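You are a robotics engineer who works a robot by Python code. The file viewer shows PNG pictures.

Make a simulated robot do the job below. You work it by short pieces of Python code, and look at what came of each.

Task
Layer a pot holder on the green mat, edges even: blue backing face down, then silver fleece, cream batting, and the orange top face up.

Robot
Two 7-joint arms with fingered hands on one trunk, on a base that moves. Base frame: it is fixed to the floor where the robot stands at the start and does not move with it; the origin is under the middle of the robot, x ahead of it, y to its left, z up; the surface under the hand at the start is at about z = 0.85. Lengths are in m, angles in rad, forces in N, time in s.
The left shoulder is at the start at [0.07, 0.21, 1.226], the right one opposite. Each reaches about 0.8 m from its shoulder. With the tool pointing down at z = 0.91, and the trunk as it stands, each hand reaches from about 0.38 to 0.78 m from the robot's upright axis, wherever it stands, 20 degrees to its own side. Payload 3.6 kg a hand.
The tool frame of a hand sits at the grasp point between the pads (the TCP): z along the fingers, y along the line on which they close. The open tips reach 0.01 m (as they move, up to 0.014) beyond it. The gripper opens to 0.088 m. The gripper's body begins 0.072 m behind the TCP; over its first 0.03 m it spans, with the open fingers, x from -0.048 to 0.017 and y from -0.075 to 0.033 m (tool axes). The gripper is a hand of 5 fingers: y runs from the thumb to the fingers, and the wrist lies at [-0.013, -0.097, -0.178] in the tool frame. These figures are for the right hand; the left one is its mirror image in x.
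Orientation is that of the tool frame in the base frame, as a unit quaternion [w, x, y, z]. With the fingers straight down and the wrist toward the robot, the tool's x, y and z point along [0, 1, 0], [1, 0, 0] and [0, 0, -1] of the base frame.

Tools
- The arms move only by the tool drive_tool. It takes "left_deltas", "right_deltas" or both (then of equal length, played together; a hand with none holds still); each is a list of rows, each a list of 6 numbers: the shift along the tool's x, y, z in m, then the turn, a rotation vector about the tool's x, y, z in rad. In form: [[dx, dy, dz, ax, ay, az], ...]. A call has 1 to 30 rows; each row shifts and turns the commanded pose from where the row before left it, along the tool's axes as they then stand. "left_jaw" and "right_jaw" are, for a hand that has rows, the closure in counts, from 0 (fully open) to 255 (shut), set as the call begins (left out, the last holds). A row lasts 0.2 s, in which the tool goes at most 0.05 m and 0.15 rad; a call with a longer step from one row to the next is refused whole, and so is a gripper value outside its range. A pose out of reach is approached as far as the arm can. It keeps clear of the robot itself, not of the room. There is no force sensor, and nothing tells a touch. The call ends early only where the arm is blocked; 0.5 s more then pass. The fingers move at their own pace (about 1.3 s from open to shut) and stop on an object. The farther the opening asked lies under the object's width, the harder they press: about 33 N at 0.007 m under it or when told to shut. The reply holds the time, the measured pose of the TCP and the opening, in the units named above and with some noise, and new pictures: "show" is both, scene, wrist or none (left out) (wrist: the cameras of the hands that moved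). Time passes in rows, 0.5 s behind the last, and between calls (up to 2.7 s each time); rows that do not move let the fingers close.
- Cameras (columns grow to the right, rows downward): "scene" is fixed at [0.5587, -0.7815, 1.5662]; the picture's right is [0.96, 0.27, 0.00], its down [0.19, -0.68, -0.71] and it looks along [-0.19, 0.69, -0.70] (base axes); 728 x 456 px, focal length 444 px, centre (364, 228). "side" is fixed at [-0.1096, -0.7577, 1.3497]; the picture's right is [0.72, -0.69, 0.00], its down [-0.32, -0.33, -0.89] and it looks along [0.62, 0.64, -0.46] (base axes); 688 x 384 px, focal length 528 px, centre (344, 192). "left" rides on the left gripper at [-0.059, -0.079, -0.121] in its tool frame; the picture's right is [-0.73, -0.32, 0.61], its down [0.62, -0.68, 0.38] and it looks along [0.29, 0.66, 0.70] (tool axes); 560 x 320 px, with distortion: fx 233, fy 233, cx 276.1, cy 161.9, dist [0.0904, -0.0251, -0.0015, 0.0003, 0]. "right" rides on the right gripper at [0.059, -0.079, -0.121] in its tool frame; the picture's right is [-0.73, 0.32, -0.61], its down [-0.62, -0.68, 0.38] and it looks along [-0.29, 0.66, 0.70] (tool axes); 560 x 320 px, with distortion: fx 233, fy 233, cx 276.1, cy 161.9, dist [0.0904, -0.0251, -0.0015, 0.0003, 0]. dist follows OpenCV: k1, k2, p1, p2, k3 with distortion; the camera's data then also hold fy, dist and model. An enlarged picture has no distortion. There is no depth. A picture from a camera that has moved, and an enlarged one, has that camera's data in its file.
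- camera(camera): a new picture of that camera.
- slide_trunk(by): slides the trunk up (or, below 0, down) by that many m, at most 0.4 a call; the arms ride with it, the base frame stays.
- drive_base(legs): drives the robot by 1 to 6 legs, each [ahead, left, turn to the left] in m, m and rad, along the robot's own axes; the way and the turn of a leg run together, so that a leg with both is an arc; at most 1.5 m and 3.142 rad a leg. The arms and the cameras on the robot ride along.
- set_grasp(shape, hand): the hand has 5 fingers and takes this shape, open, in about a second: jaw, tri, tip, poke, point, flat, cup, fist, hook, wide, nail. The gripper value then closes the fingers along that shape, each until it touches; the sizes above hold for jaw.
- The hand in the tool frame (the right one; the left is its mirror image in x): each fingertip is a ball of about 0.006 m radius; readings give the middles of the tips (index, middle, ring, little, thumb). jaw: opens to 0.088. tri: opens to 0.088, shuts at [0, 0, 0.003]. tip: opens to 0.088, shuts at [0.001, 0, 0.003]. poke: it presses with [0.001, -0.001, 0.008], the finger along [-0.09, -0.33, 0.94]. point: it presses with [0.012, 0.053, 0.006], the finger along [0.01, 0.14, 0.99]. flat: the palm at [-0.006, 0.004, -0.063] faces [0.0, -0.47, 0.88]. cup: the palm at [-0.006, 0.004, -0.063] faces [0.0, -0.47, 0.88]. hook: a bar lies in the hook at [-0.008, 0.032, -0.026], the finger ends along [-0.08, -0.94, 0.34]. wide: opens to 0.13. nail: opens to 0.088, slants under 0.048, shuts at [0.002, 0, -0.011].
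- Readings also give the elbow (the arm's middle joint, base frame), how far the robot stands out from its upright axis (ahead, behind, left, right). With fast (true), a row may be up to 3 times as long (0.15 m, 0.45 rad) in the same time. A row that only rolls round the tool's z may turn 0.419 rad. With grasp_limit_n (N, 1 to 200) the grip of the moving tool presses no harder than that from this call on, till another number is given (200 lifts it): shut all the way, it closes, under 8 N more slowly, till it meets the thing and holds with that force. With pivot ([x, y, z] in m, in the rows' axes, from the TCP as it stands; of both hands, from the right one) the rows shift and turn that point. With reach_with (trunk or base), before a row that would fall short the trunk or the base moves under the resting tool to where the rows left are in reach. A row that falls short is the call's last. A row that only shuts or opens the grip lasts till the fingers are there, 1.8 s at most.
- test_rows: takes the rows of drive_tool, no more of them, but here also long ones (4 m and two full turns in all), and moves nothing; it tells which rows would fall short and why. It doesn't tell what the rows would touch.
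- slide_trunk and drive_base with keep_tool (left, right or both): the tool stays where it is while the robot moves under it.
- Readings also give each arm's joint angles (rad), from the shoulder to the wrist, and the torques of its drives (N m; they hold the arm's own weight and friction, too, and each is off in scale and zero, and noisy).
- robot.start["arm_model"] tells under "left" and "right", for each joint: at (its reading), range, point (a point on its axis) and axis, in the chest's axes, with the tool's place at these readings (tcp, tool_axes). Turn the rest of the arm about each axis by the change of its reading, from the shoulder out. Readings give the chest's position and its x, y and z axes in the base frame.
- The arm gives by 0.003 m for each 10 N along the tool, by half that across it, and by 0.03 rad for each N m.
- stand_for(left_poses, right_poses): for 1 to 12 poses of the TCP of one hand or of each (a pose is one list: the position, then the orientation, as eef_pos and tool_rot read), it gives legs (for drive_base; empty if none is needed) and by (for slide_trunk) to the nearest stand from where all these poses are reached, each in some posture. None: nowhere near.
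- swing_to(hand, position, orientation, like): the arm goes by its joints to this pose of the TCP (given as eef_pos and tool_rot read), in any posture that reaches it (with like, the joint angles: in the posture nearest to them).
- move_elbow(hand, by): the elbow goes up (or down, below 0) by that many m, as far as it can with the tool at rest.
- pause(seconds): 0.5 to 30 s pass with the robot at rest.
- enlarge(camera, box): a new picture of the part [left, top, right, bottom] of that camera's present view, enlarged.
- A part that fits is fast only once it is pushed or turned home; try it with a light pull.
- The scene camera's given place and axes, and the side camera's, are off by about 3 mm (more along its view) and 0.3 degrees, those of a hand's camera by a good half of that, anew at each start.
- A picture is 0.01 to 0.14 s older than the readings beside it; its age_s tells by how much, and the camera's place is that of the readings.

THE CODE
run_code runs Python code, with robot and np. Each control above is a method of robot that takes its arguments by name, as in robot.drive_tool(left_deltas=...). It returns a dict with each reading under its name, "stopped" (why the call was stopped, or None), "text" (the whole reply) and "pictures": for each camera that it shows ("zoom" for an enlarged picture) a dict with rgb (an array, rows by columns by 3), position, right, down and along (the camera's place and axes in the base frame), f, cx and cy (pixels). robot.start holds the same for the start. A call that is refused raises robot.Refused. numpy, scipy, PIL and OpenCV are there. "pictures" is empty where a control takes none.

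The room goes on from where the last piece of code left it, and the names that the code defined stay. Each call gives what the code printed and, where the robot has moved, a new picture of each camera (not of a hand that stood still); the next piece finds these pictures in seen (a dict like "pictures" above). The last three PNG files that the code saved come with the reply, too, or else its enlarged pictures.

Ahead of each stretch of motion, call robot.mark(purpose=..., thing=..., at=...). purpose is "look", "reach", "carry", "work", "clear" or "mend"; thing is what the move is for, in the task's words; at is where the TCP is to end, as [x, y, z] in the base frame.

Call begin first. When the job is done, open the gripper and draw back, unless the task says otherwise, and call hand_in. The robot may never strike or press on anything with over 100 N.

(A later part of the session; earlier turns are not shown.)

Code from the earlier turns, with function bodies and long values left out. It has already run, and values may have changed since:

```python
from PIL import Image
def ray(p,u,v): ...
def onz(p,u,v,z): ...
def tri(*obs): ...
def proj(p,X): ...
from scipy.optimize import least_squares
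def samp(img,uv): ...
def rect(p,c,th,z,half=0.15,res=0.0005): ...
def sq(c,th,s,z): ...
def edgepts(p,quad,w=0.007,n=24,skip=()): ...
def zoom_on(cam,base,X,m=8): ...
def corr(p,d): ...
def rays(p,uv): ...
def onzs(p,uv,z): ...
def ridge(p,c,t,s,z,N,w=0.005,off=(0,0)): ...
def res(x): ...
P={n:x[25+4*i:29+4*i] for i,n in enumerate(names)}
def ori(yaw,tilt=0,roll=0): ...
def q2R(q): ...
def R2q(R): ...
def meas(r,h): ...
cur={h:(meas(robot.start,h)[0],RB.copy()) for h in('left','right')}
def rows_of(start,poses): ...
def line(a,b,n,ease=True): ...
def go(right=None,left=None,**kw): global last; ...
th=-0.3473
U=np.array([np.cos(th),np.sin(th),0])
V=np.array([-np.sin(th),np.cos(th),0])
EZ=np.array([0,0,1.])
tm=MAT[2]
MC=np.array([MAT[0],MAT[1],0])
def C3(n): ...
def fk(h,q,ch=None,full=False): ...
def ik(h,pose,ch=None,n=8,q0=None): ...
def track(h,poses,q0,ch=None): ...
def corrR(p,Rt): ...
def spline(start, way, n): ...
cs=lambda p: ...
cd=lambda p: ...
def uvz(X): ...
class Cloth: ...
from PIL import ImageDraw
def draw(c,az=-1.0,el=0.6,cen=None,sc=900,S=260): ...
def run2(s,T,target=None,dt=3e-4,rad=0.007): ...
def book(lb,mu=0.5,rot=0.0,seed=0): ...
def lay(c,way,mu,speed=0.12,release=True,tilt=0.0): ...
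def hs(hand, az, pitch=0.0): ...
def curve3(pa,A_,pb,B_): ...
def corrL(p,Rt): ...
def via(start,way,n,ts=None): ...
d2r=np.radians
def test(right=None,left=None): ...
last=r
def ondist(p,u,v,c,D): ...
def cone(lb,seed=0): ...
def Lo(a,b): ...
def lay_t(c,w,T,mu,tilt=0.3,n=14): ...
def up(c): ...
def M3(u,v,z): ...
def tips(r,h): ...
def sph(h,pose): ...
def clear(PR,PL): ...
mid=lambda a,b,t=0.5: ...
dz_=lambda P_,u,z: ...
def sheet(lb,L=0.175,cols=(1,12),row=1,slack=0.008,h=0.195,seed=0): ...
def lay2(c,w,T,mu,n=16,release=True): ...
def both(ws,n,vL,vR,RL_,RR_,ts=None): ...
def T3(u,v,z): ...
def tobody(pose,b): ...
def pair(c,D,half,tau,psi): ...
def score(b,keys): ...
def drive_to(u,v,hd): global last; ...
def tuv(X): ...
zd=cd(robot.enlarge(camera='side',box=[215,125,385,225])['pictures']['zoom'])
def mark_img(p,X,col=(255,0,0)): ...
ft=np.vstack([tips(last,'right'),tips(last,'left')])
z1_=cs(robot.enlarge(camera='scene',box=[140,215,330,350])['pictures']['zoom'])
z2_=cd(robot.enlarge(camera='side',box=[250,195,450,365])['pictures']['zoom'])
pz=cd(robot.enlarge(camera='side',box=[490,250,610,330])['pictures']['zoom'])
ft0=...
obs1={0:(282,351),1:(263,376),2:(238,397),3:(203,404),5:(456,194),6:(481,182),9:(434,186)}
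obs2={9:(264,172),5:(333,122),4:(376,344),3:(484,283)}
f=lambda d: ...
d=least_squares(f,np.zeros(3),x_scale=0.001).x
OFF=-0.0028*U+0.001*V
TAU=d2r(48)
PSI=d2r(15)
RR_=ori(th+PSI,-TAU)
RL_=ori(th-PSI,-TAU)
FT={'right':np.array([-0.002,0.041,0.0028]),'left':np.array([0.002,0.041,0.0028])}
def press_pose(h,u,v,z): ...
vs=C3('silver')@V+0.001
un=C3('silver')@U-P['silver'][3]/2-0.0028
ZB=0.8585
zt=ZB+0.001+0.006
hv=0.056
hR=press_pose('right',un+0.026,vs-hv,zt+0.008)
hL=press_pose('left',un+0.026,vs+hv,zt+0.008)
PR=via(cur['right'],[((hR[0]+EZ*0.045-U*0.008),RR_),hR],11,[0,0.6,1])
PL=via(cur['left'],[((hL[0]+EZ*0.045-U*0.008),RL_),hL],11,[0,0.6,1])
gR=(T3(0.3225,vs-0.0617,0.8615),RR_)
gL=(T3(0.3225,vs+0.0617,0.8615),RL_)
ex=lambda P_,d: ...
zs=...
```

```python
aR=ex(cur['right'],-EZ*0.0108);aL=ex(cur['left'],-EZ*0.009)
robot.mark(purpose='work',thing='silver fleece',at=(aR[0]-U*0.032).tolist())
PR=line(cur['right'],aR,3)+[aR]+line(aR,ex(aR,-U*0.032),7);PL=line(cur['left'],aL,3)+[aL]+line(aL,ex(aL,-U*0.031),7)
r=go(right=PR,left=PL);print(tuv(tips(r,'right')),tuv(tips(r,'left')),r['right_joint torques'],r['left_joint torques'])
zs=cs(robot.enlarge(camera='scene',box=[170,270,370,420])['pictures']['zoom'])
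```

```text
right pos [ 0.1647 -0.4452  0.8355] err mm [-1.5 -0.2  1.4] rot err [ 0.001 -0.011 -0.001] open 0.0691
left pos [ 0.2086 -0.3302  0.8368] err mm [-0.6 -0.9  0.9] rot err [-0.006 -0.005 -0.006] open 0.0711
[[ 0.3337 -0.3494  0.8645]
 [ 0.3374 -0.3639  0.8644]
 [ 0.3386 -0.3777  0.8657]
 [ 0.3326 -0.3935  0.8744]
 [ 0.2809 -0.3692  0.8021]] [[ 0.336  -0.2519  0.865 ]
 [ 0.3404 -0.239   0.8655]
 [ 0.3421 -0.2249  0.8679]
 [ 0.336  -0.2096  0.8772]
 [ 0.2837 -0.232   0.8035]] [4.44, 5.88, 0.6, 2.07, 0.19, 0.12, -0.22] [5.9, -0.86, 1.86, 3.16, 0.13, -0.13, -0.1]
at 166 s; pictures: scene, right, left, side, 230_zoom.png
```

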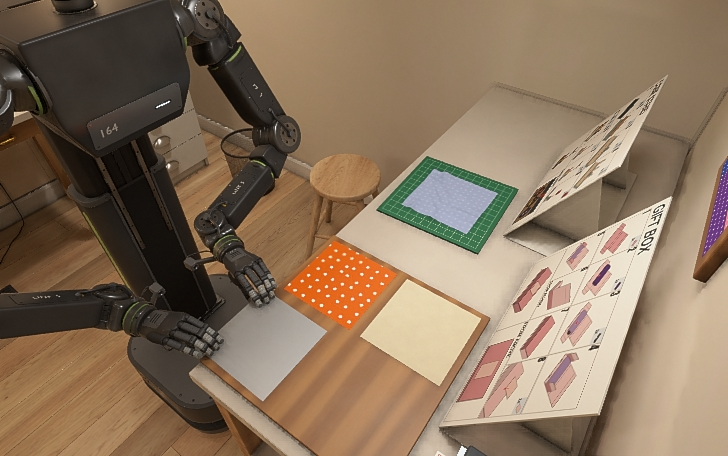

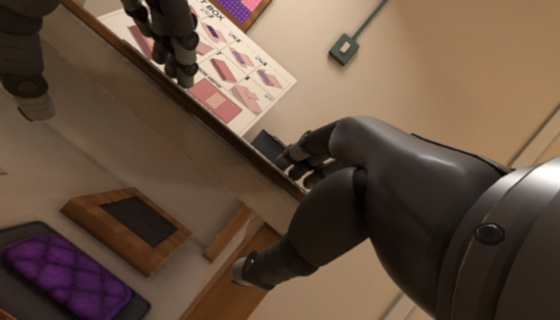

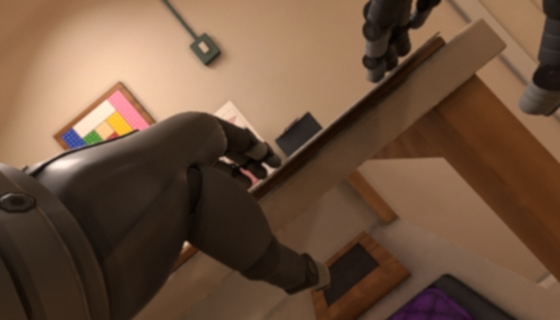

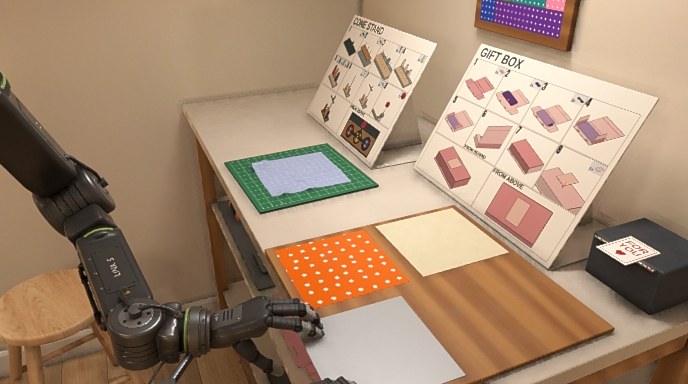

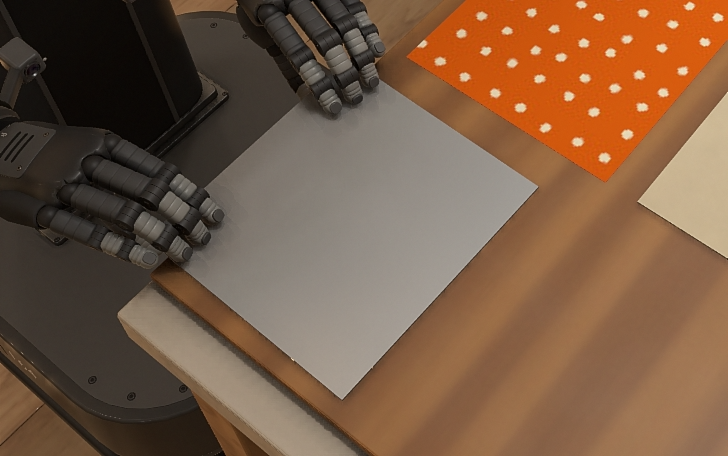

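```python
q=tuv(onzs(zs,[(538,187),(342,399)],0.8595)+OFF);print(q,q[:,0]-0.1635)
bias={'right':np.array([-0.0007,-0.0006,-0.0009]),'left':np.array([-0.0014,-0.0014,-0.0028])}
vs=q[:,1].mean()
gR=(T3(0.3212,vs-0.0617,0.863)-bias['right'],RR_);gL=(T3(0.3212,vs+0.0617,0.863)-bias['left'],RL_)
robot.mark(purpose='reach',thing='silver fleece',at=gR[0].tolist())
PR=via(cur['right'],[ex(cur['right'],EZ*0.012+U*0.001),gR],5,[0,0.45,1]);PL=via(cur['left'],[ex(cur['left'],EZ*0.012+U*0.001),gL],5,[0,0.45,1])
r=go(right=PR[:3],left=PL[:3])
r=go(right=PR[3:],left=PL[3:],right_jaw=170,left_jaw=170);print(tuv(tips(r,'right')),tuv(tips(r,'left')))
zr=robot.enlarge(camera='right',box=[170,120,390,280])['pictures']['zoom'];zl=robot.enlarge(camera='left',box=[170,120,390,280])['pictures']['zoom']
zs=cs(robot.enlarge(camera='scene',box=[170,270,370,420])['pictures']['zoom'])
```

```text
[[ 0.4751 -0.2214  0.8595]
 [ 0.4722 -0.3839  0.8595]] [0.3116 0.3087]
right pos [ 0.1687 -0.4469  0.8508] err mm [-0.3 -0.6 -0.6] rot err [0.001 0.001 0.001] open 0.0692
left pos [ 0.2116 -0.3307  0.852 ] err mm [-0.3 -0.3 -1.2] rot err [-0.004 -0.001 -0.004] open 0.07
right pos [ 0.177  -0.4518  0.8642] err mm [-1.7 -0.4  0.3] rot err [0.    0.    0.002] open 0.0343
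left pos [ 0.2198 -0.3346  0.8658] err mm [-1.6 -0.1 -0. ] rot err [-0.002 -0.002 -0.003] open 0.034
[[ 0.3358 -0.3548  0.8789]
 [ 0.3397 -0.3684  0.879 ]
 [ 0.3399 -0.3829  0.8797]
 [ 0.337  -0.397   0.8883]
 [ 0.3078 -0.3685  0.8465]] [[ 0.3361 -0.2491  0.8806]
 [ 0.3403 -0.2361  0.8807]
 [ 0.3411 -0.222   0.8821]
 [ 0.3384 -0.2074  0.8907]
 [ 0.3076 -0.2362  0.8478]]
at 168 s; pictures: scene, right, left, side, 234_zoom.png, 235_zoom.png, 236_zoom.png
```

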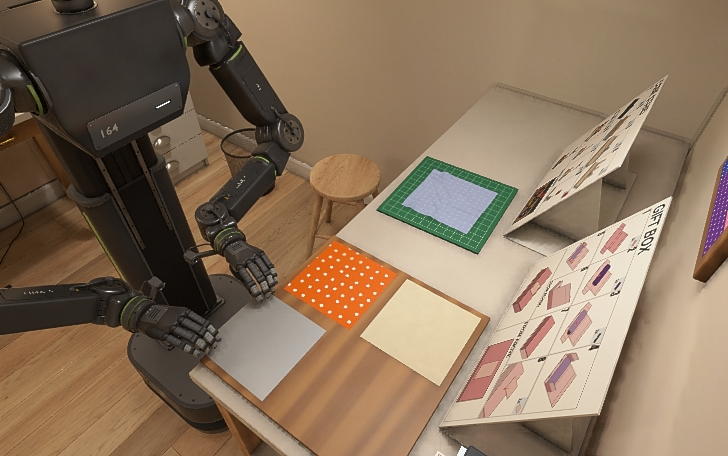

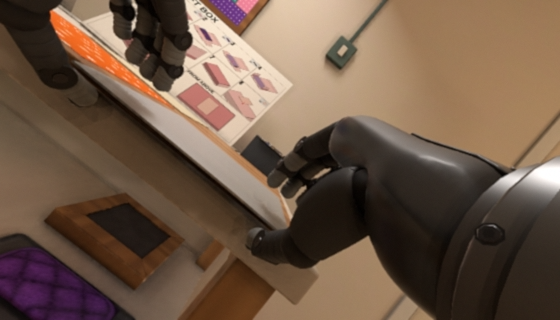

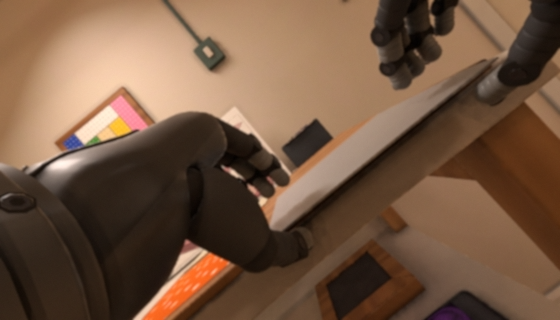

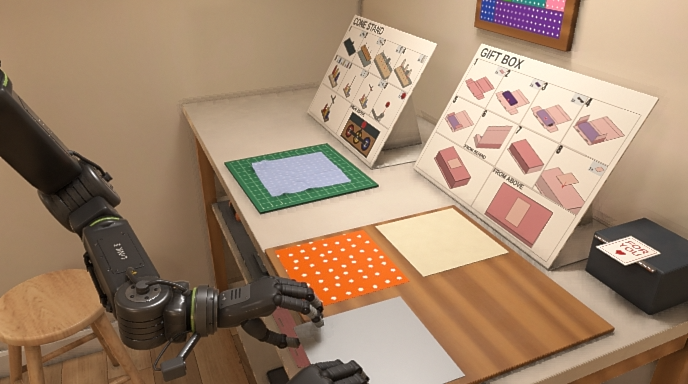

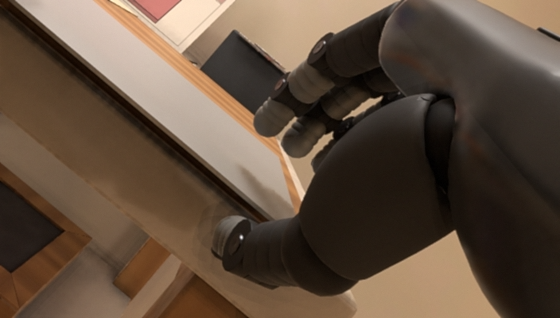

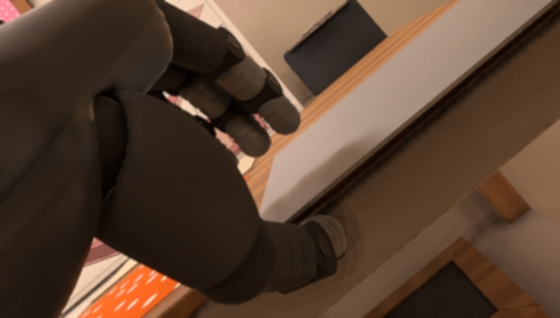

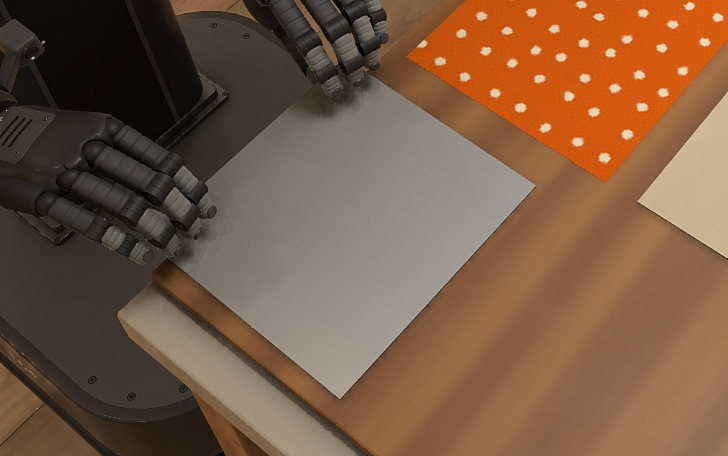

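```python
r=go(right=[ex(cur['right'],-EZ*0.0005+U*0.001)]*6,left=[ex(cur['left'],-EZ*0.002+U*0.001)]*6,right_jaw=255,left_jaw=255,grasp_limit_n=9)
print(r['right_fingertips'],r['left_fingertips'],tuv(tips(r,'right')),tuv(tips(r,'left')))
zr=robot.enlarge(camera='right',box=[170,120,390,280])['pictures']['zoom'];zl=robot.enlarge(camera='left',box=[170,120,390,280])['pictures']['zoom']
zs=cs(robot.enlarge(camera='scene',box=[170,270,370,420])['pictures']['zoom'])
```

```text
right pos [ 0.1795 -0.4518  0.8662] err mm [-0.1 -0.1  2.8] rot err [-0.    -0.002  0.002] open 0.0
left pos [ 0.22   -0.3353  0.865 ] err mm [-2.3 -0.4  1.2] rot err [-0.006 -0.004 -0.003] open 0.0
[[0.0061, 0.0021, 0.0035], [-0.0088, 0.0037, 0.0052], [-0.0224, -0.0009, 0.0], [-0.0356, -0.0002, -0.0095], [0.0012, -0.0093, 0.0027]] [[-0.0062, 0.0036, 0.0035], [0.0095, 0.0046, 0.0051], [0.0243, -0.0006, 0.0015], [0.0362, 0.0004, -0.0097], [-0.0001, -0.0083, 0.0045]] [[ 0.3248 -0.3568  0.8654]
 [ 0.331  -0.3706  0.8655]
 [ 0.3278 -0.3855  0.8655]
 [ 0.3249 -0.4     0.8724]
 [ 0.3182 -0.3637  0.8575]] [[ 0.3242 -0.2477  0.8654]
 [ 0.3301 -0.233   0.865 ]
 [ 0.328  -0.2171  0.8635]
 [ 0.3237 -0.2036  0.8717]
 [ 0.3189 -0.24    0.8558]]
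at 170 s; pictures: scene, right, left, side, 239_zoom.png, 240_zoom.png, 241_zoom.png
```

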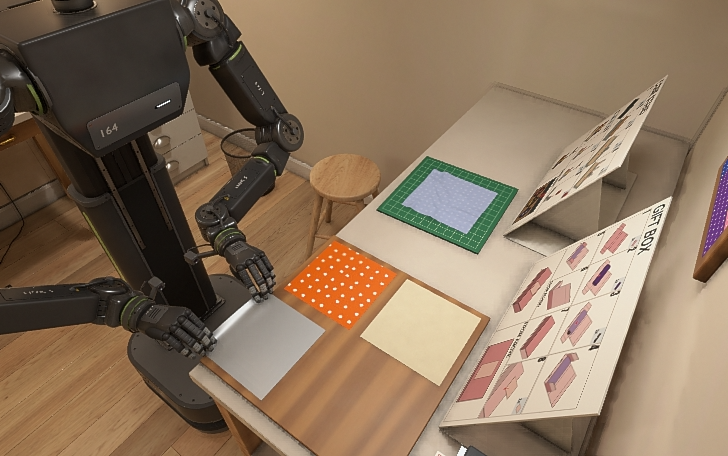

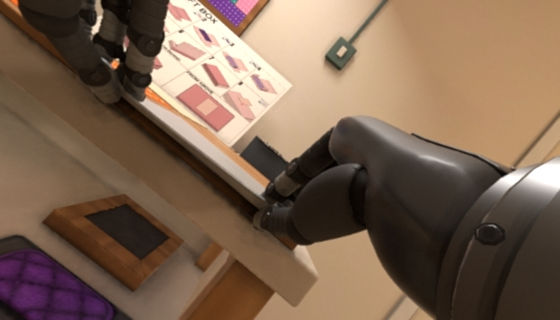

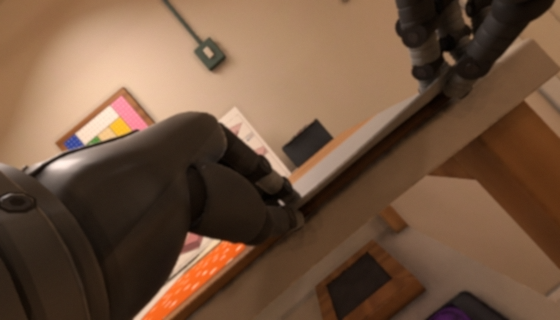

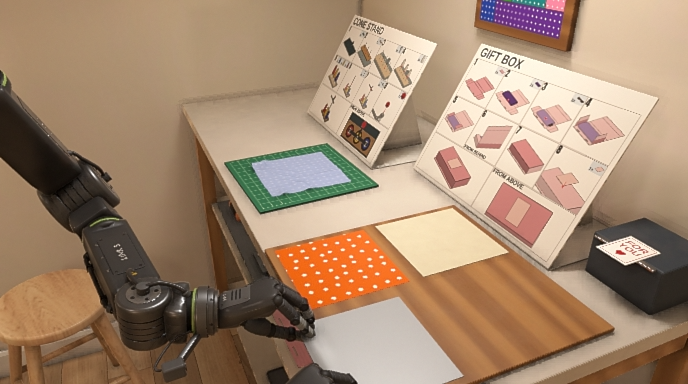

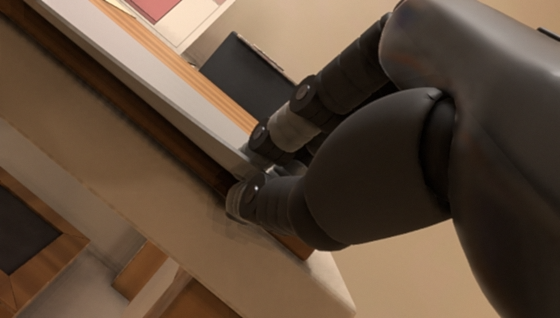

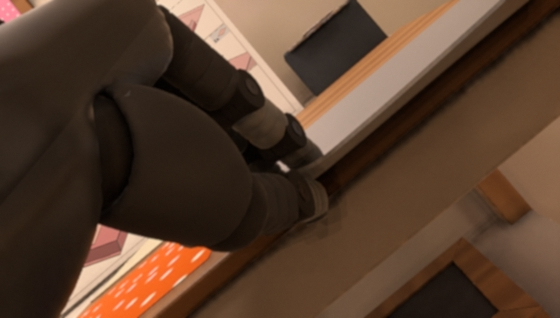

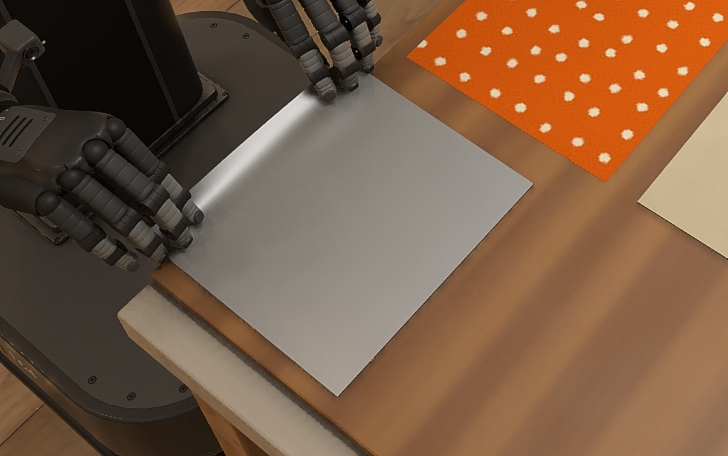

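```python
q=tuv(onzs(zs,[(533,184),(337,397)],0.8595)+OFF);pR_=tuv(meas(last,'right')[0])[0];pL_=tuv(meas(last,'left')[0])[0]
print(q,pL_,pR_,'far corner minus TCP',q[0]-pL_,q[1]-pR_)
robot.mark(purpose='carry',thing='silver fleece',at=M3(-0.07,-0.06,0.878).tolist())
def Ro(h,tau,psi=PSI,yaw=None):
    yaw=th if yaw is None else yaw;return ori(yaw+(psi if h=='right' else -psi),-tau)
def both_rel(ws,n,ts=None):
    # ws: (shift vector, tilt)
    return [via(cur[h],[(cur[h][0]+d,Ro(h,t)) for d,t in ws],n,ts) for h in('right','left')]
PR,PL=both_rel([(EZ*0.015+U*0.001,d2r(47)),(EZ*0.055+U*0.012,d2r(42))],6,[0,0.4,1])
r=go(right=PR,left=PL);print(r['right_fingertips'],r['left_fingertips'])
zs=cs(robot.enlarge(camera='scene',box=[160,250,370,410])['pictures']['zoom'])
```

```text
[[ 0.4713 -0.2216  0.8595]
 [ 0.4692 -0.3847  0.8595]] [ 0.321  -0.2404  0.865 ] [ 0.3226 -0.3637  0.8662] far corner minus TCP [ 0.1503  0.0188 -0.0055] [ 0.1467 -0.021  -0.0067]
right pos [ 0.1908 -0.4563  0.9195] err mm [-0.1 -0.5  1.1] rot err [ 0.003 -0.003 -0.001] open 0.0
left pos [ 0.2328 -0.34    0.9181] err mm [-0.8 -1.  -0.7] rot err [-0.004 -0.    -0.005] open 0.0
[[0.0046, 0.0024, 0.004], [-0.0088, 0.0037, 0.0052], [-0.0224, -0.0009, 0.0], [-0.0356, -0.0002, -0.0095], [0.0003, -0.0078, 0.0028]] [[-0.0073, 0.0041, 0.0035], [0.0102, 0.0016, 0.0041], [0.0226, -0.001, 0.0005], [0.0362, 0.0004, -0.0097], [-0.001, -0.007, 0.0026]]
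at 172 s; pictures: scene, right, left, side, 244_zoom.png
```

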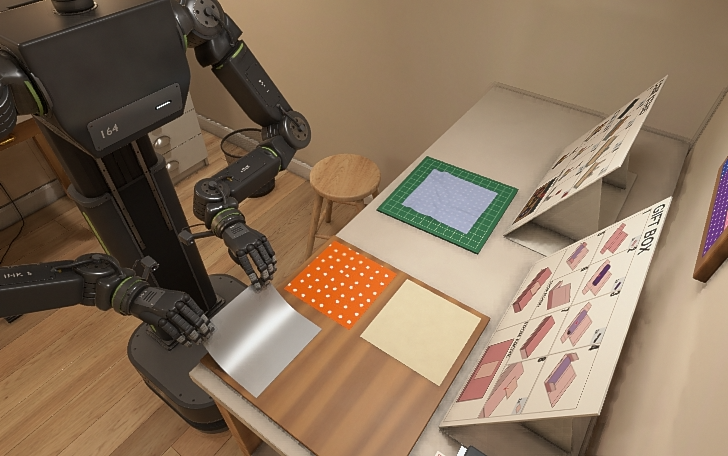

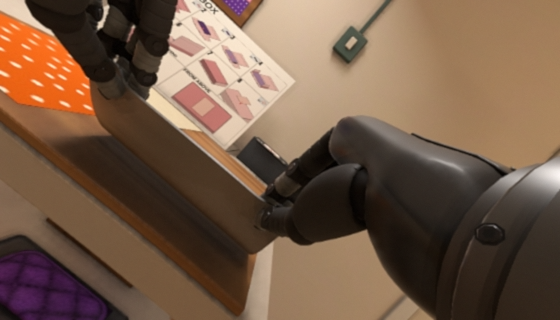

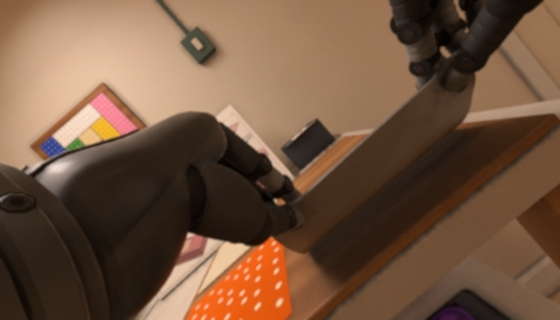

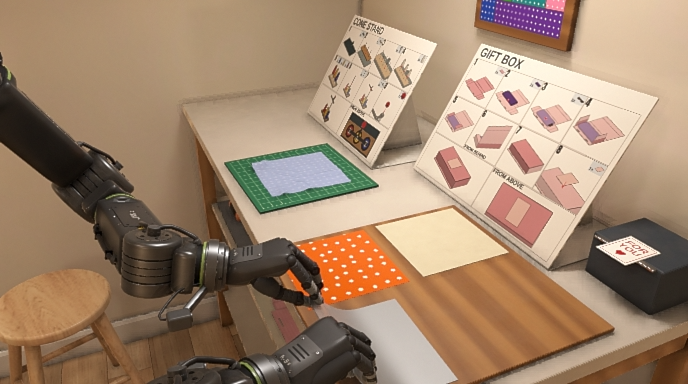

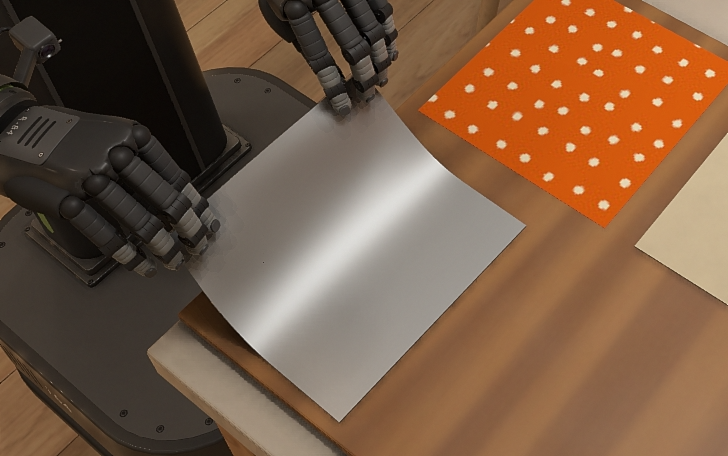

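```python
PR,PL=both_rel([(EZ*0.06+U*0.04,d2r(38)),(EZ*0.115+U*0.105+V*0.01,d2r(34)),(EZ*0.132+U*0.16+V*0.14,d2r(32)),(EZ*0.132+U*0.185+V*0.29,d2r(32))],22,[0,0.2,0.42,0.7,1])
print(clear(PR,PL))
if test(PR,PL):
    r=go(right=PR,left=PL);print(r['right_joint angles'],r['left_joint angles'])
    vmid=float((cur['left'][0]+cur['right'][0])@V/2);vb=float(np.array(list(r['robot x, y, heading'][:2])+[0])@V)
    BC=M3(0.002,-0.0007,0)+OFF;print(tuv(BC),vmid,vb)
    r=drive_to(-0.10,vb+(BC@V-vmid),th)
    zs=cs(robot.enlarge(camera='scene',box=[350,90,560,260])['pictures']['zoom']);zd=cd(robot.enlarge(camera='side',box=[200,50,420,225])['pictures']['zoom'])
```

```text
[0.035 0.034 0.034 0.034 0.033 0.033 0.033 0.032 0.032 0.031 0.031 0.031 0.03  0.03  0.03  0.03  0.03  0.03  0.03  0.03  0.03  0.03 ]
every row is in reach
right pos [ 0.4642 -0.2455  1.0522] err mm [0.6 0.6 1.8] rot err [-0.005 -0.003 -0.001] open 0.0
left pos [ 0.5068 -0.1303  1.0489] err mm [ 0.5 -1.1 -1.9] rot err [-0.002  0.001  0.003] open 0.0
[1.487, 0.14, -1.709, 1.471, 0.258, -1.058, 1.548] [0.803, 0.935, -0.803, 1.81, 0.548, -0.686, 0.665]
[[0.4833 0.243  0.    ]] -0.011396715367908187 -0.18144316989467862
base -0.09729881605802275 0.06666348621027147 -20.05352282957881 None
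left [[0.5421 0.3019 1.0495]]
right [[0.5404 0.179  1.0511]]
at 180 s; pictures: scene, right, left, side, 249_zoom.png, 250_zoom.png
```

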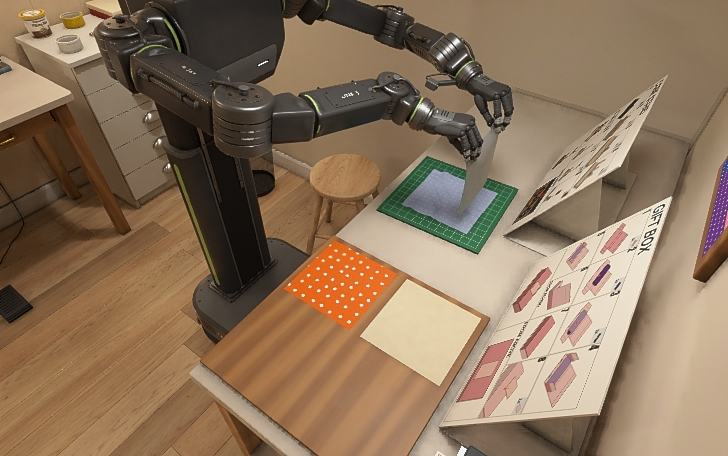

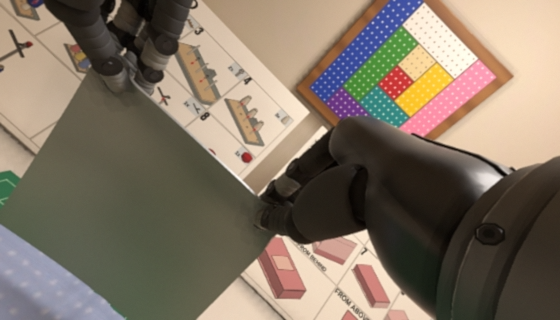

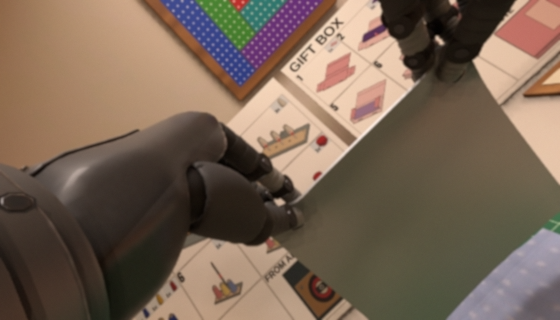

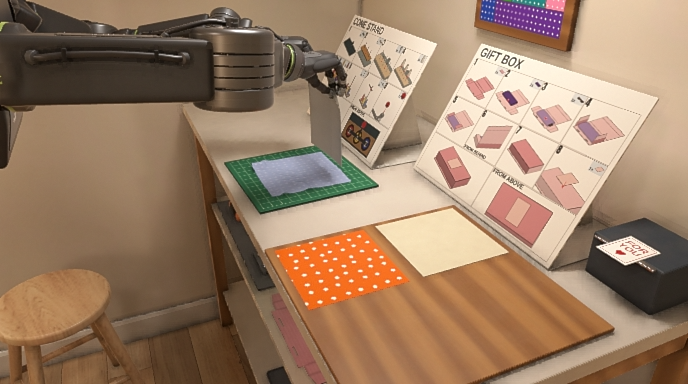

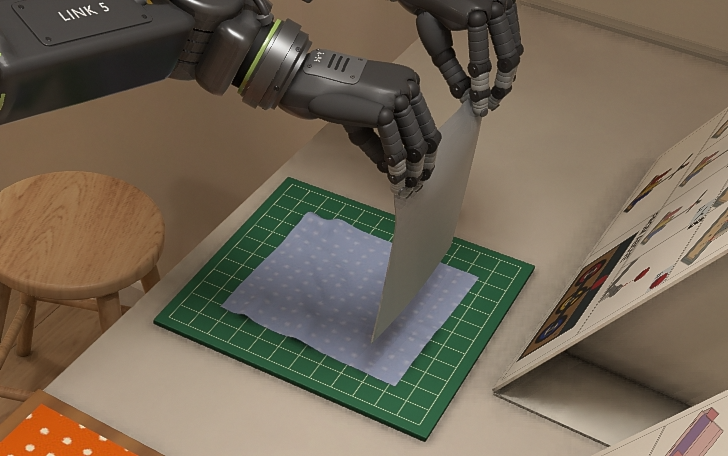

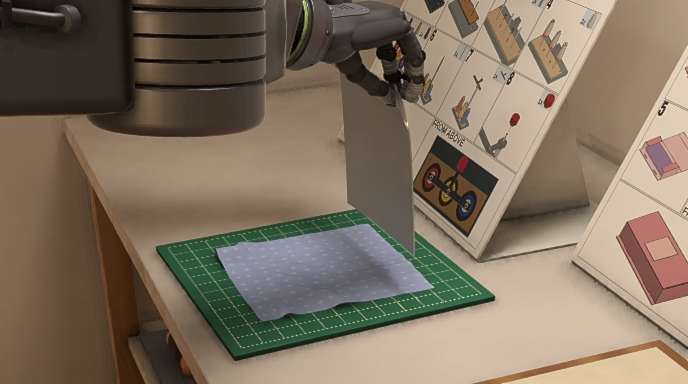

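```python
BCc=M3(0.002,-0.0007,0);tb=tm-d2r(2.3);UB=np.array([np.cos(tb),np.sin(tb),0]);VB=np.array([-np.sin(tb),np.cos(tb),0])
def bc(X):   # camera frame -> backing frame
    X=np.atleast_2d(X)-BCc;return np.stack([X@UB,X@VB,X[:,2]],1)
def br(X):return bc(np.atleast_2d(X)-OFF)
def B3(u,v,z):return BCc+OFF+UB*u+VB*v+EZ*z
X,e=tri((zs,372,343),(zd,414,256));print(bc(X),e)
X,e=tri((zs,452,245),(zd,348,200));print(bc(X),e)
print('hands',br(cur['right'][0]),br(cur['left'][0]))
pz=cs(robot.enlarge(camera='scene',box=[160,250,370,410])['pictures']['zoom']);print('far edge at first lift',tuv(onzs(pz,[(526,226),(341,421)],0.8595)+OFF),'hand u .3345, h .059')
from scipy.optimize import minimize
def elastica(h,tau,lb,L=0.148,kc=1.0,n=24):
    ds=L/n;a0=np.pi/2-tau   # angle below the horizontal
    def shape(a):return np.cumsum(np.cos(a))*ds,h-np.cumsum(np.sin(a))*ds
    def E_(a):
        x,z=shape(a);return (0.5*lb**3*(np.sum(np.diff(a)**2)/ds+kc*(a[0]-a0)**2/ds*2)+ds*z.sum()-0.5*ds*z[-1])/ds/L
    ai=np.clip(np.linspace(2,0,n)*np.arcsin(min(1,h/L)),0,np.pi/2)
    s=minimize(E_,ai,constraints={'type':'ineq','fun':lambda a:shape(a)[1]/L},method='SLSQP',options={'maxiter':300,'ftol':1e-10});x,z=shape(s.x);return x[-1],z[-1]
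for lb in(0.015,0.02,0.025,0.03,0.04):
    print(lb,'hang',np.round(elastica(0.19,d2r(32),lb),4),'lift',np.round(elastica(0.058,d2r(42),lb)[0],4),[round(elastica(h,d2r(36),lb)[0],3) for h in(0.14,0.13,0.12,0.10,0.08,0.06,0.04,0.02)])
```

```text
[[ 0.0612 -0.0928  0.8989]] [0.0002, 0.0002]
[[0.0588 0.0709 0.8945]] [0.0009, 0.0009]
hands [[ 0.057  -0.0642  1.0511]] [[0.059  0.0587 1.0495]]
far edge at first lift [[ 0.4641 -0.2235  0.8595]
 [ 0.4603 -0.3852  0.8595]] hand u .3345, h .059
0.015 hang [0.0023 0.0422] lift 0.1072 [np.float64(0.024), np.float64(0.033), np.float64(0.043), np.float64(0.063), np.float64(0.084), np.float64(0.105), np.float64(0.124), np.float64(0.14)]
0.02 hang [0.0039 0.0425] lift 0.113 [np.float64(0.03), np.float64(0.041), np.float64(0.049), np.float64(0.07), np.float64(0.09), np.float64(0.11), np.float64(0.128), np.float64(0.141)]
0.025 hang [0.0058 0.0427] lift 0.1174 [np.float64(0.034), np.float64(0.048), np.float64(0.056), np.float64(0.076), np.float64(0.096), np.float64(0.115), np.float64(0.13), np.float64(0.141)]
0.03 hang [0.008 0.043] lift 0.1207 [np.float64(0.039), np.float64(0.055), np.float64(0.065), np.float64(0.082), np.float64(0.101), np.float64(0.118), np.float64(0.132), np.float64(0.142)]
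0.04 hang [0.0137 0.0437] lift 0.1248 [np.float64(0.045), np.float64(0.065), np.float64(0.077), np.float64(0.093), np.float64(0.108), np.float64(0.122), np.float64(0.134), np.float64(0.142)]
at 181 s; pictures: 252_zoom.png
```

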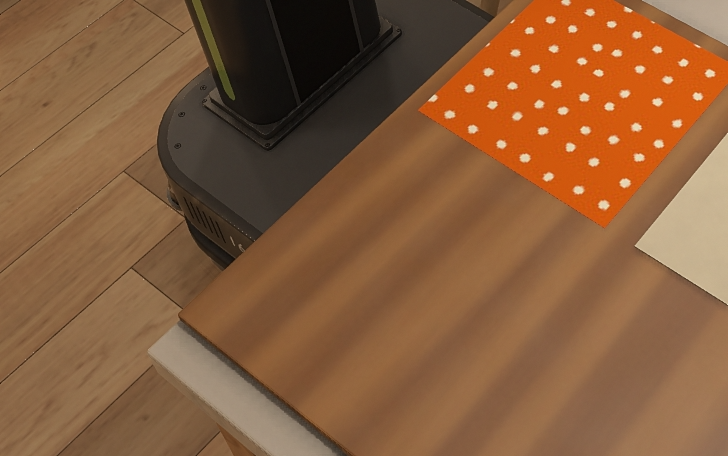

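```python
def lay_path(ws,n,Ls,v0,ufar,ztop,half=0.0615,ts=None):
    out=[]
    for h,sg in(('right',-1),('left',1)):
        k=Ls[h]/0.15
        out.append(via(cur[h],[(B3(ufar-d*k,v0+sg*half,ztop+z*k),Ro(h,d2r(t),yaw=tb)) for d,z,t in ws],n,ts))
    return out
Ls={'right':0.1495,'left':0.1532}
PR,PL=lay_path([(0.0,0.166,32),(0.003,0.152,32),(0.040,0.140,33),(0.066,0.12,34),(0.084,0.10,35)],16,Ls,0.004,0.083,0.859,ts=[0,0.26,0.42,0.66,0.84,1])
if test(PR+[(B3(-0.062,-0.058,0.878),Ro('right',d2r(32)))],PL+[(B3(-0.065,0.065,0.878),Ro('left',d2r(32)))]):
    r=go(right=PR,left=PL)
    zs=cs(robot.enlarge(camera='scene',box=[370,120,540,255])['pictures']['zoom']);zd=cd(robot.enlarge(camera='side',box=[215,95,395,220])['pictures']['zoom'])
```

```text
every row is in reach
right pos [0.5166 0.0091 0.9594] err mm [-0.4 -1.1  0.7] rot err [ 0.    -0.003 -0.008] open 0.0
left pos [0.5561 0.1262 0.9611] err mm [-0.5 -0.4 -0. ] rot err [-0.001 -0.005 -0.002] open 0.0
at 185 s; pictures: scene, right, left, side, 255_zoom.png, 256_zoom.png
```

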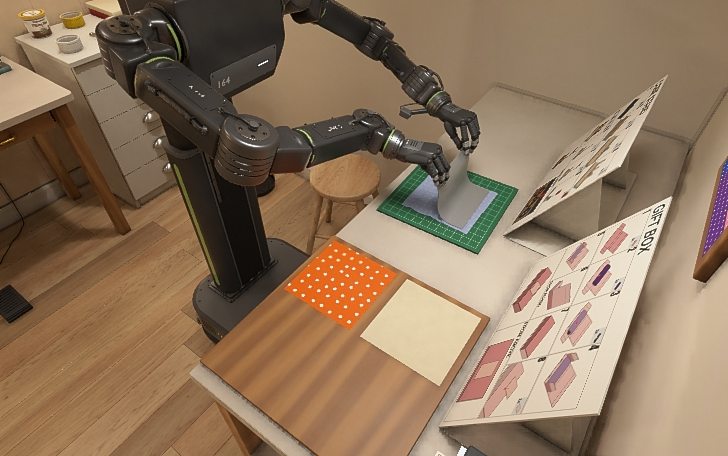

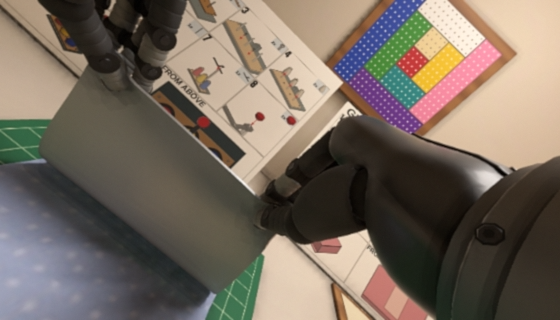

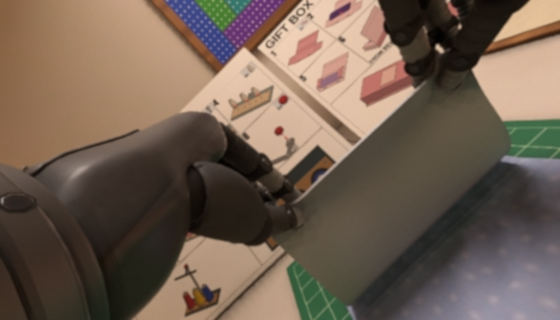

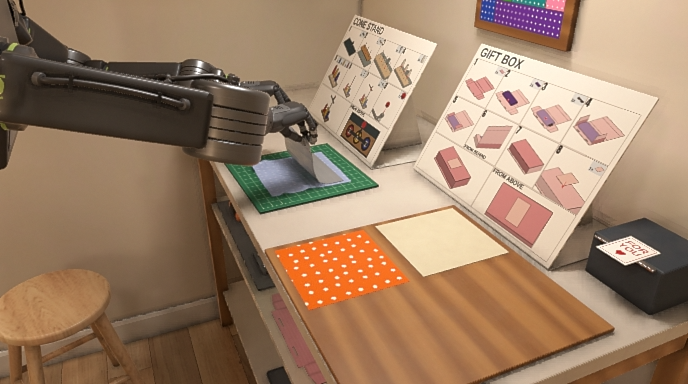

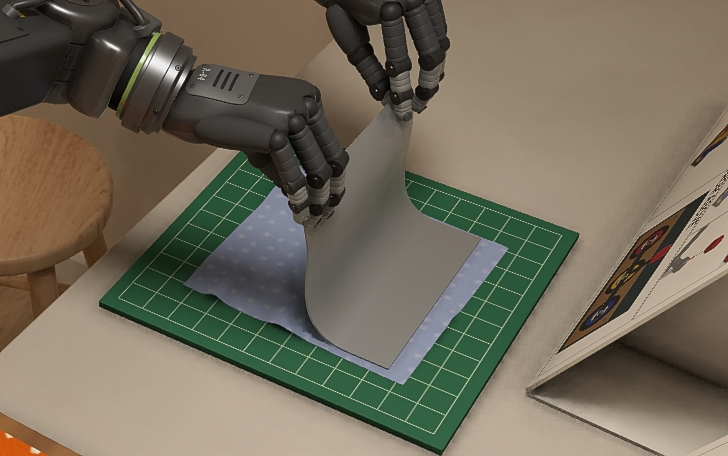

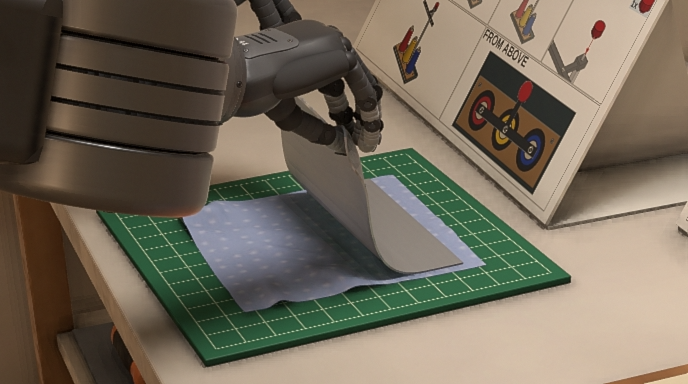

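```python
print('silver',bc(onzs(zs,[(389,369),(481,238)],0.8595)),'blue',bc(onzs(zs,[(403,383),(509,249),(184,284)],0.8575)))
print(tri((zs,389,369),(zd,463,263)),bc(tri((zs,389,369),(zd,463,263))[0]))
PR,PL=lay_path([(0.086,0.08,36),(0.108,0.058,37)],7,Ls,0.004,0.083,0.859)
r=go(right=PR,left=PL)
zs=cs(robot.enlarge(camera='scene',box=[370,120,540,255])['pictures']['zoom']);zd=cd(robot.enlarge(camera='side',box=[215,95,395,220])['pictures']['zoom'])
```

```text
silver [[ 0.0721 -0.0794  0.8595]
 [ 0.0655  0.0835  0.8595]] blue [[ 0.085  -0.084   0.8575]
 [ 0.0867  0.0862  0.8575]
 [-0.086  -0.0843  0.8575]]
(array([ 0.5805, -0.0358,  0.8585]), [0.0, 0.0]) [[ 0.0718 -0.0784  0.8585]]
right pos [0.4928 0.0179 0.9162] err mm [-1.7 -0.3 -0.6] rot err [-0.001  0.001 -0.004] open 0.0
left pos [0.5327 0.1341 0.9186] err mm [-0.8 -0.8  0.4] rot err [0.002 0.    0.003] open 0.0
at 187 s; pictures: scene, right, left, side, 259_zoom.png, 260_zoom.png
```

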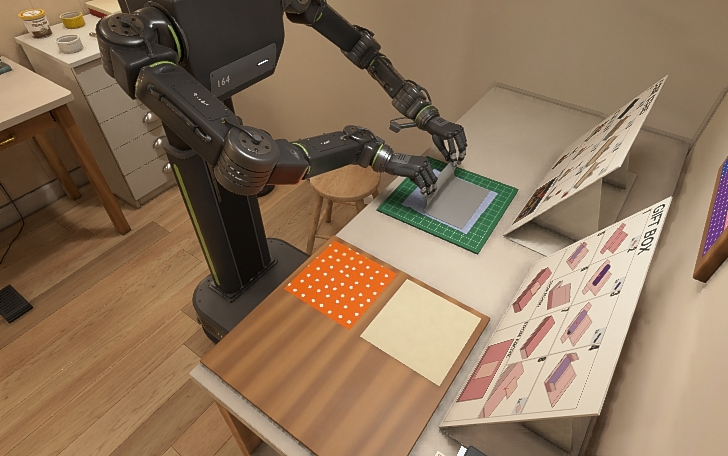

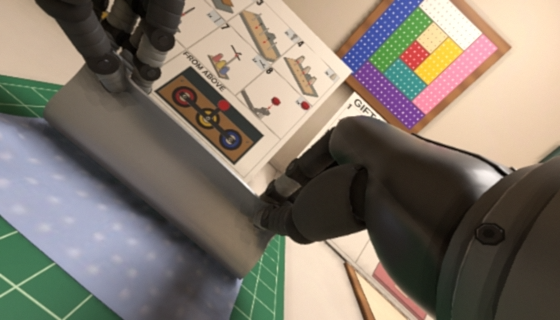

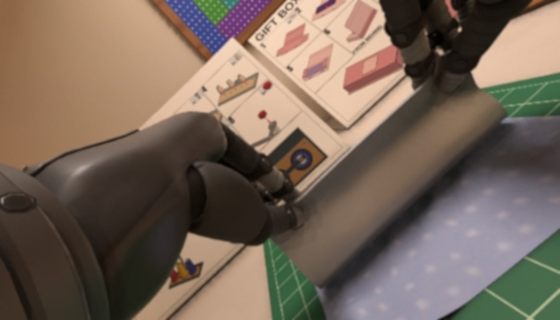

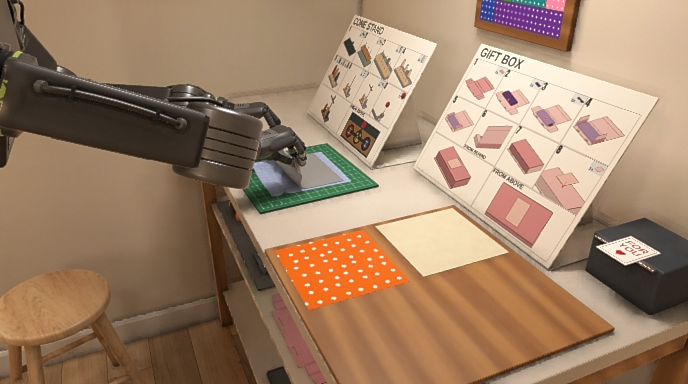

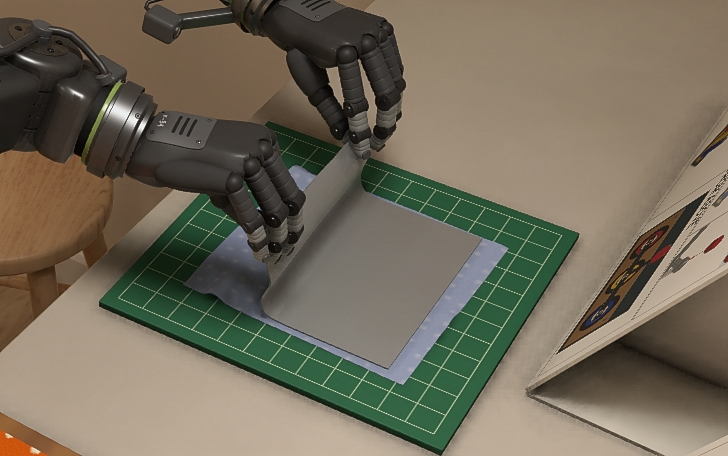

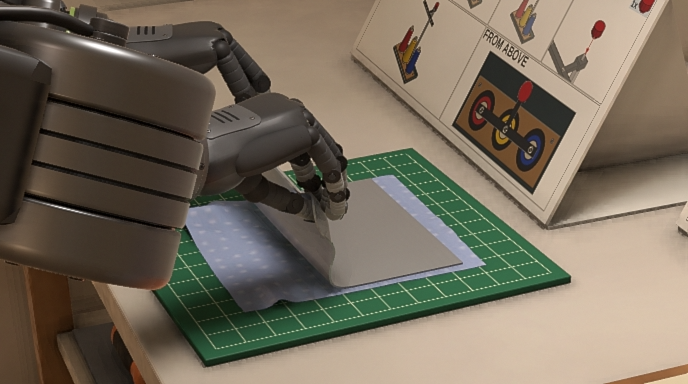

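```python
robot.mark(purpose='mend',thing='silver fleece',at=B3(0.087,-0.058,1.02).tolist())
Ls={'right':0.1505,'left':0.152}
PR,PL=lay_path([(0.082,0.10,35),(0.06,0.122,34),(0.036,0.143,33),(0.012,0.158,32),(0.0,0.161,32)],11,Ls,0.004,0.087,0.859,ts=[0,0.27,0.46,0.66,0.86,1])
r=go(right=PR+[PR[-1]]*2,left=PL+[PL[-1]]*2)
zs=cs(robot.enlarge(camera='scene',box=[370,120,540,255])['pictures']['zoom']);zd=cd(robot.enlarge(camera='side',box=[215,95,395,220])['pictures']['zoom'])
```

```text
right pos [ 0.5977 -0.0216  1.0206] err mm [-1.9 -2.2  0.1] rot err [-0.     0.001 -0.004] open 0.0
left pos [0.6412 0.0946 1.0217] err mm [ 0.1 -1.7 -0.4] rot err [-0.001 -0.001 -0.002] open 0.0
at 190 s; pictures: scene, right, left, side, 263_zoom.png, 264_zoom.png
```

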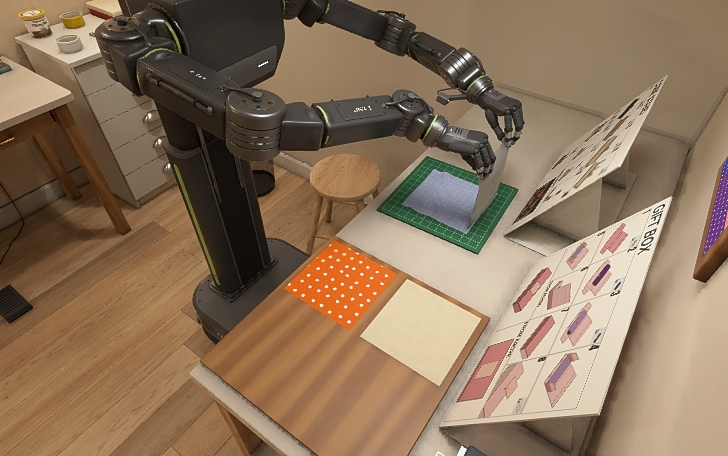

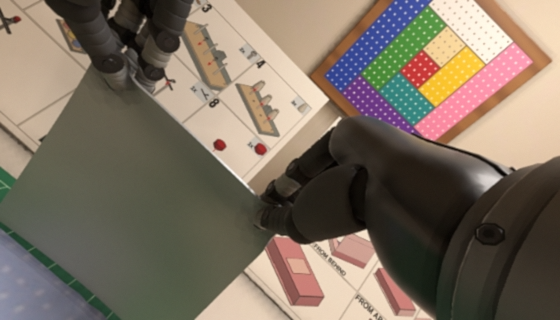

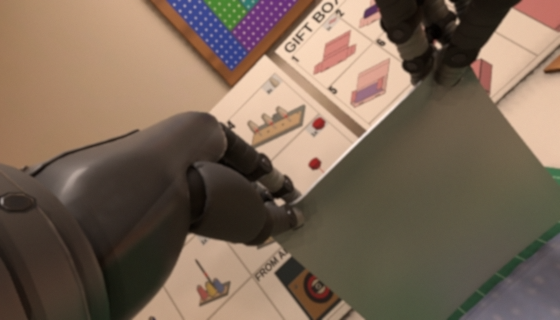

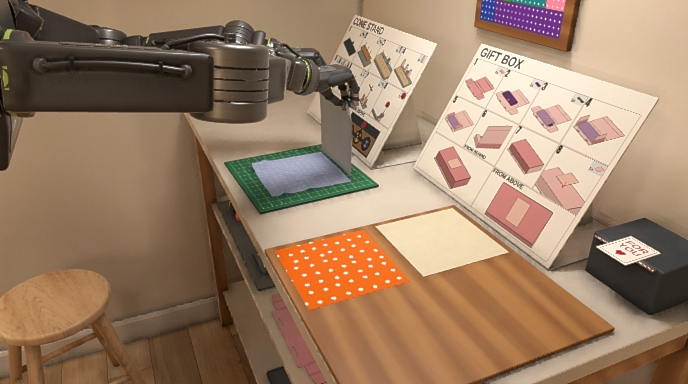

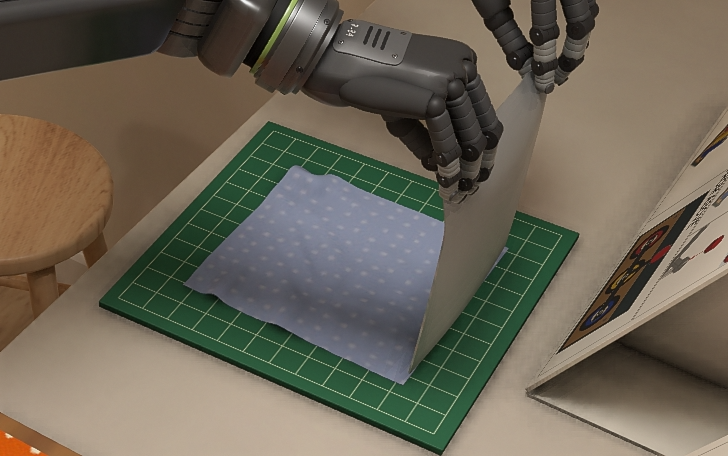

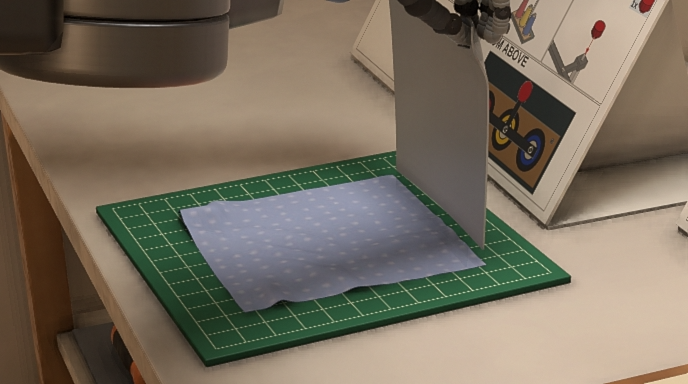

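```python
X,e=tri((zs,411,372),(zd,485,247));print(bc(X),e)
o,d=ray(zd,396,168);ss=np.linspace(1,1.4,4001);pts=o+ss[:,None]*d;print(bc(pts[np.argmin(abs(np.linalg.norm(pts-X,axis=1)-0.1635))]))
Ls={'right':0.1505,'left':0.1525}
PR,PL=lay_path([(0.0005,0.152,32),(0.010,0.146,32),(0.026,0.136,33),(0.045,0.12,34),(0.066,0.10,35)],13,Ls,0.005,0.087,0.859,ts=[0,0.2,0.38,0.56,0.77,1])
robot.mark(purpose='carry',thing='silver fleece',at=B3(-0.062,-0.057,0.878).tolist())
r=go(right=PR,left=PL)
zs=cs(robot.enlarge(camera='scene',box=[370,120,540,255])['pictures']['zoom']);zd=cd(robot.enlarge(camera='side',box=[215,95,395,220])['pictures']['zoom'])
```

```text
[[ 0.0875 -0.0812  0.8681]] [0.0007, 0.0007]
[[0.0871 0.0822 0.8649]]
right pos [0.5365 0.0016 0.9599] err mm [-1.1 -2.3  0.6] rot err [ 0.004  0.001 -0.005] open 0.0
left pos [0.5773 0.1185 0.9616] err mm [-1.  -1.4  0.9] rot err [-0.     0.001  0.002] open 0.0
at 193 s; pictures: scene, right, left, side, 267_zoom.png, 268_zoom.png
```

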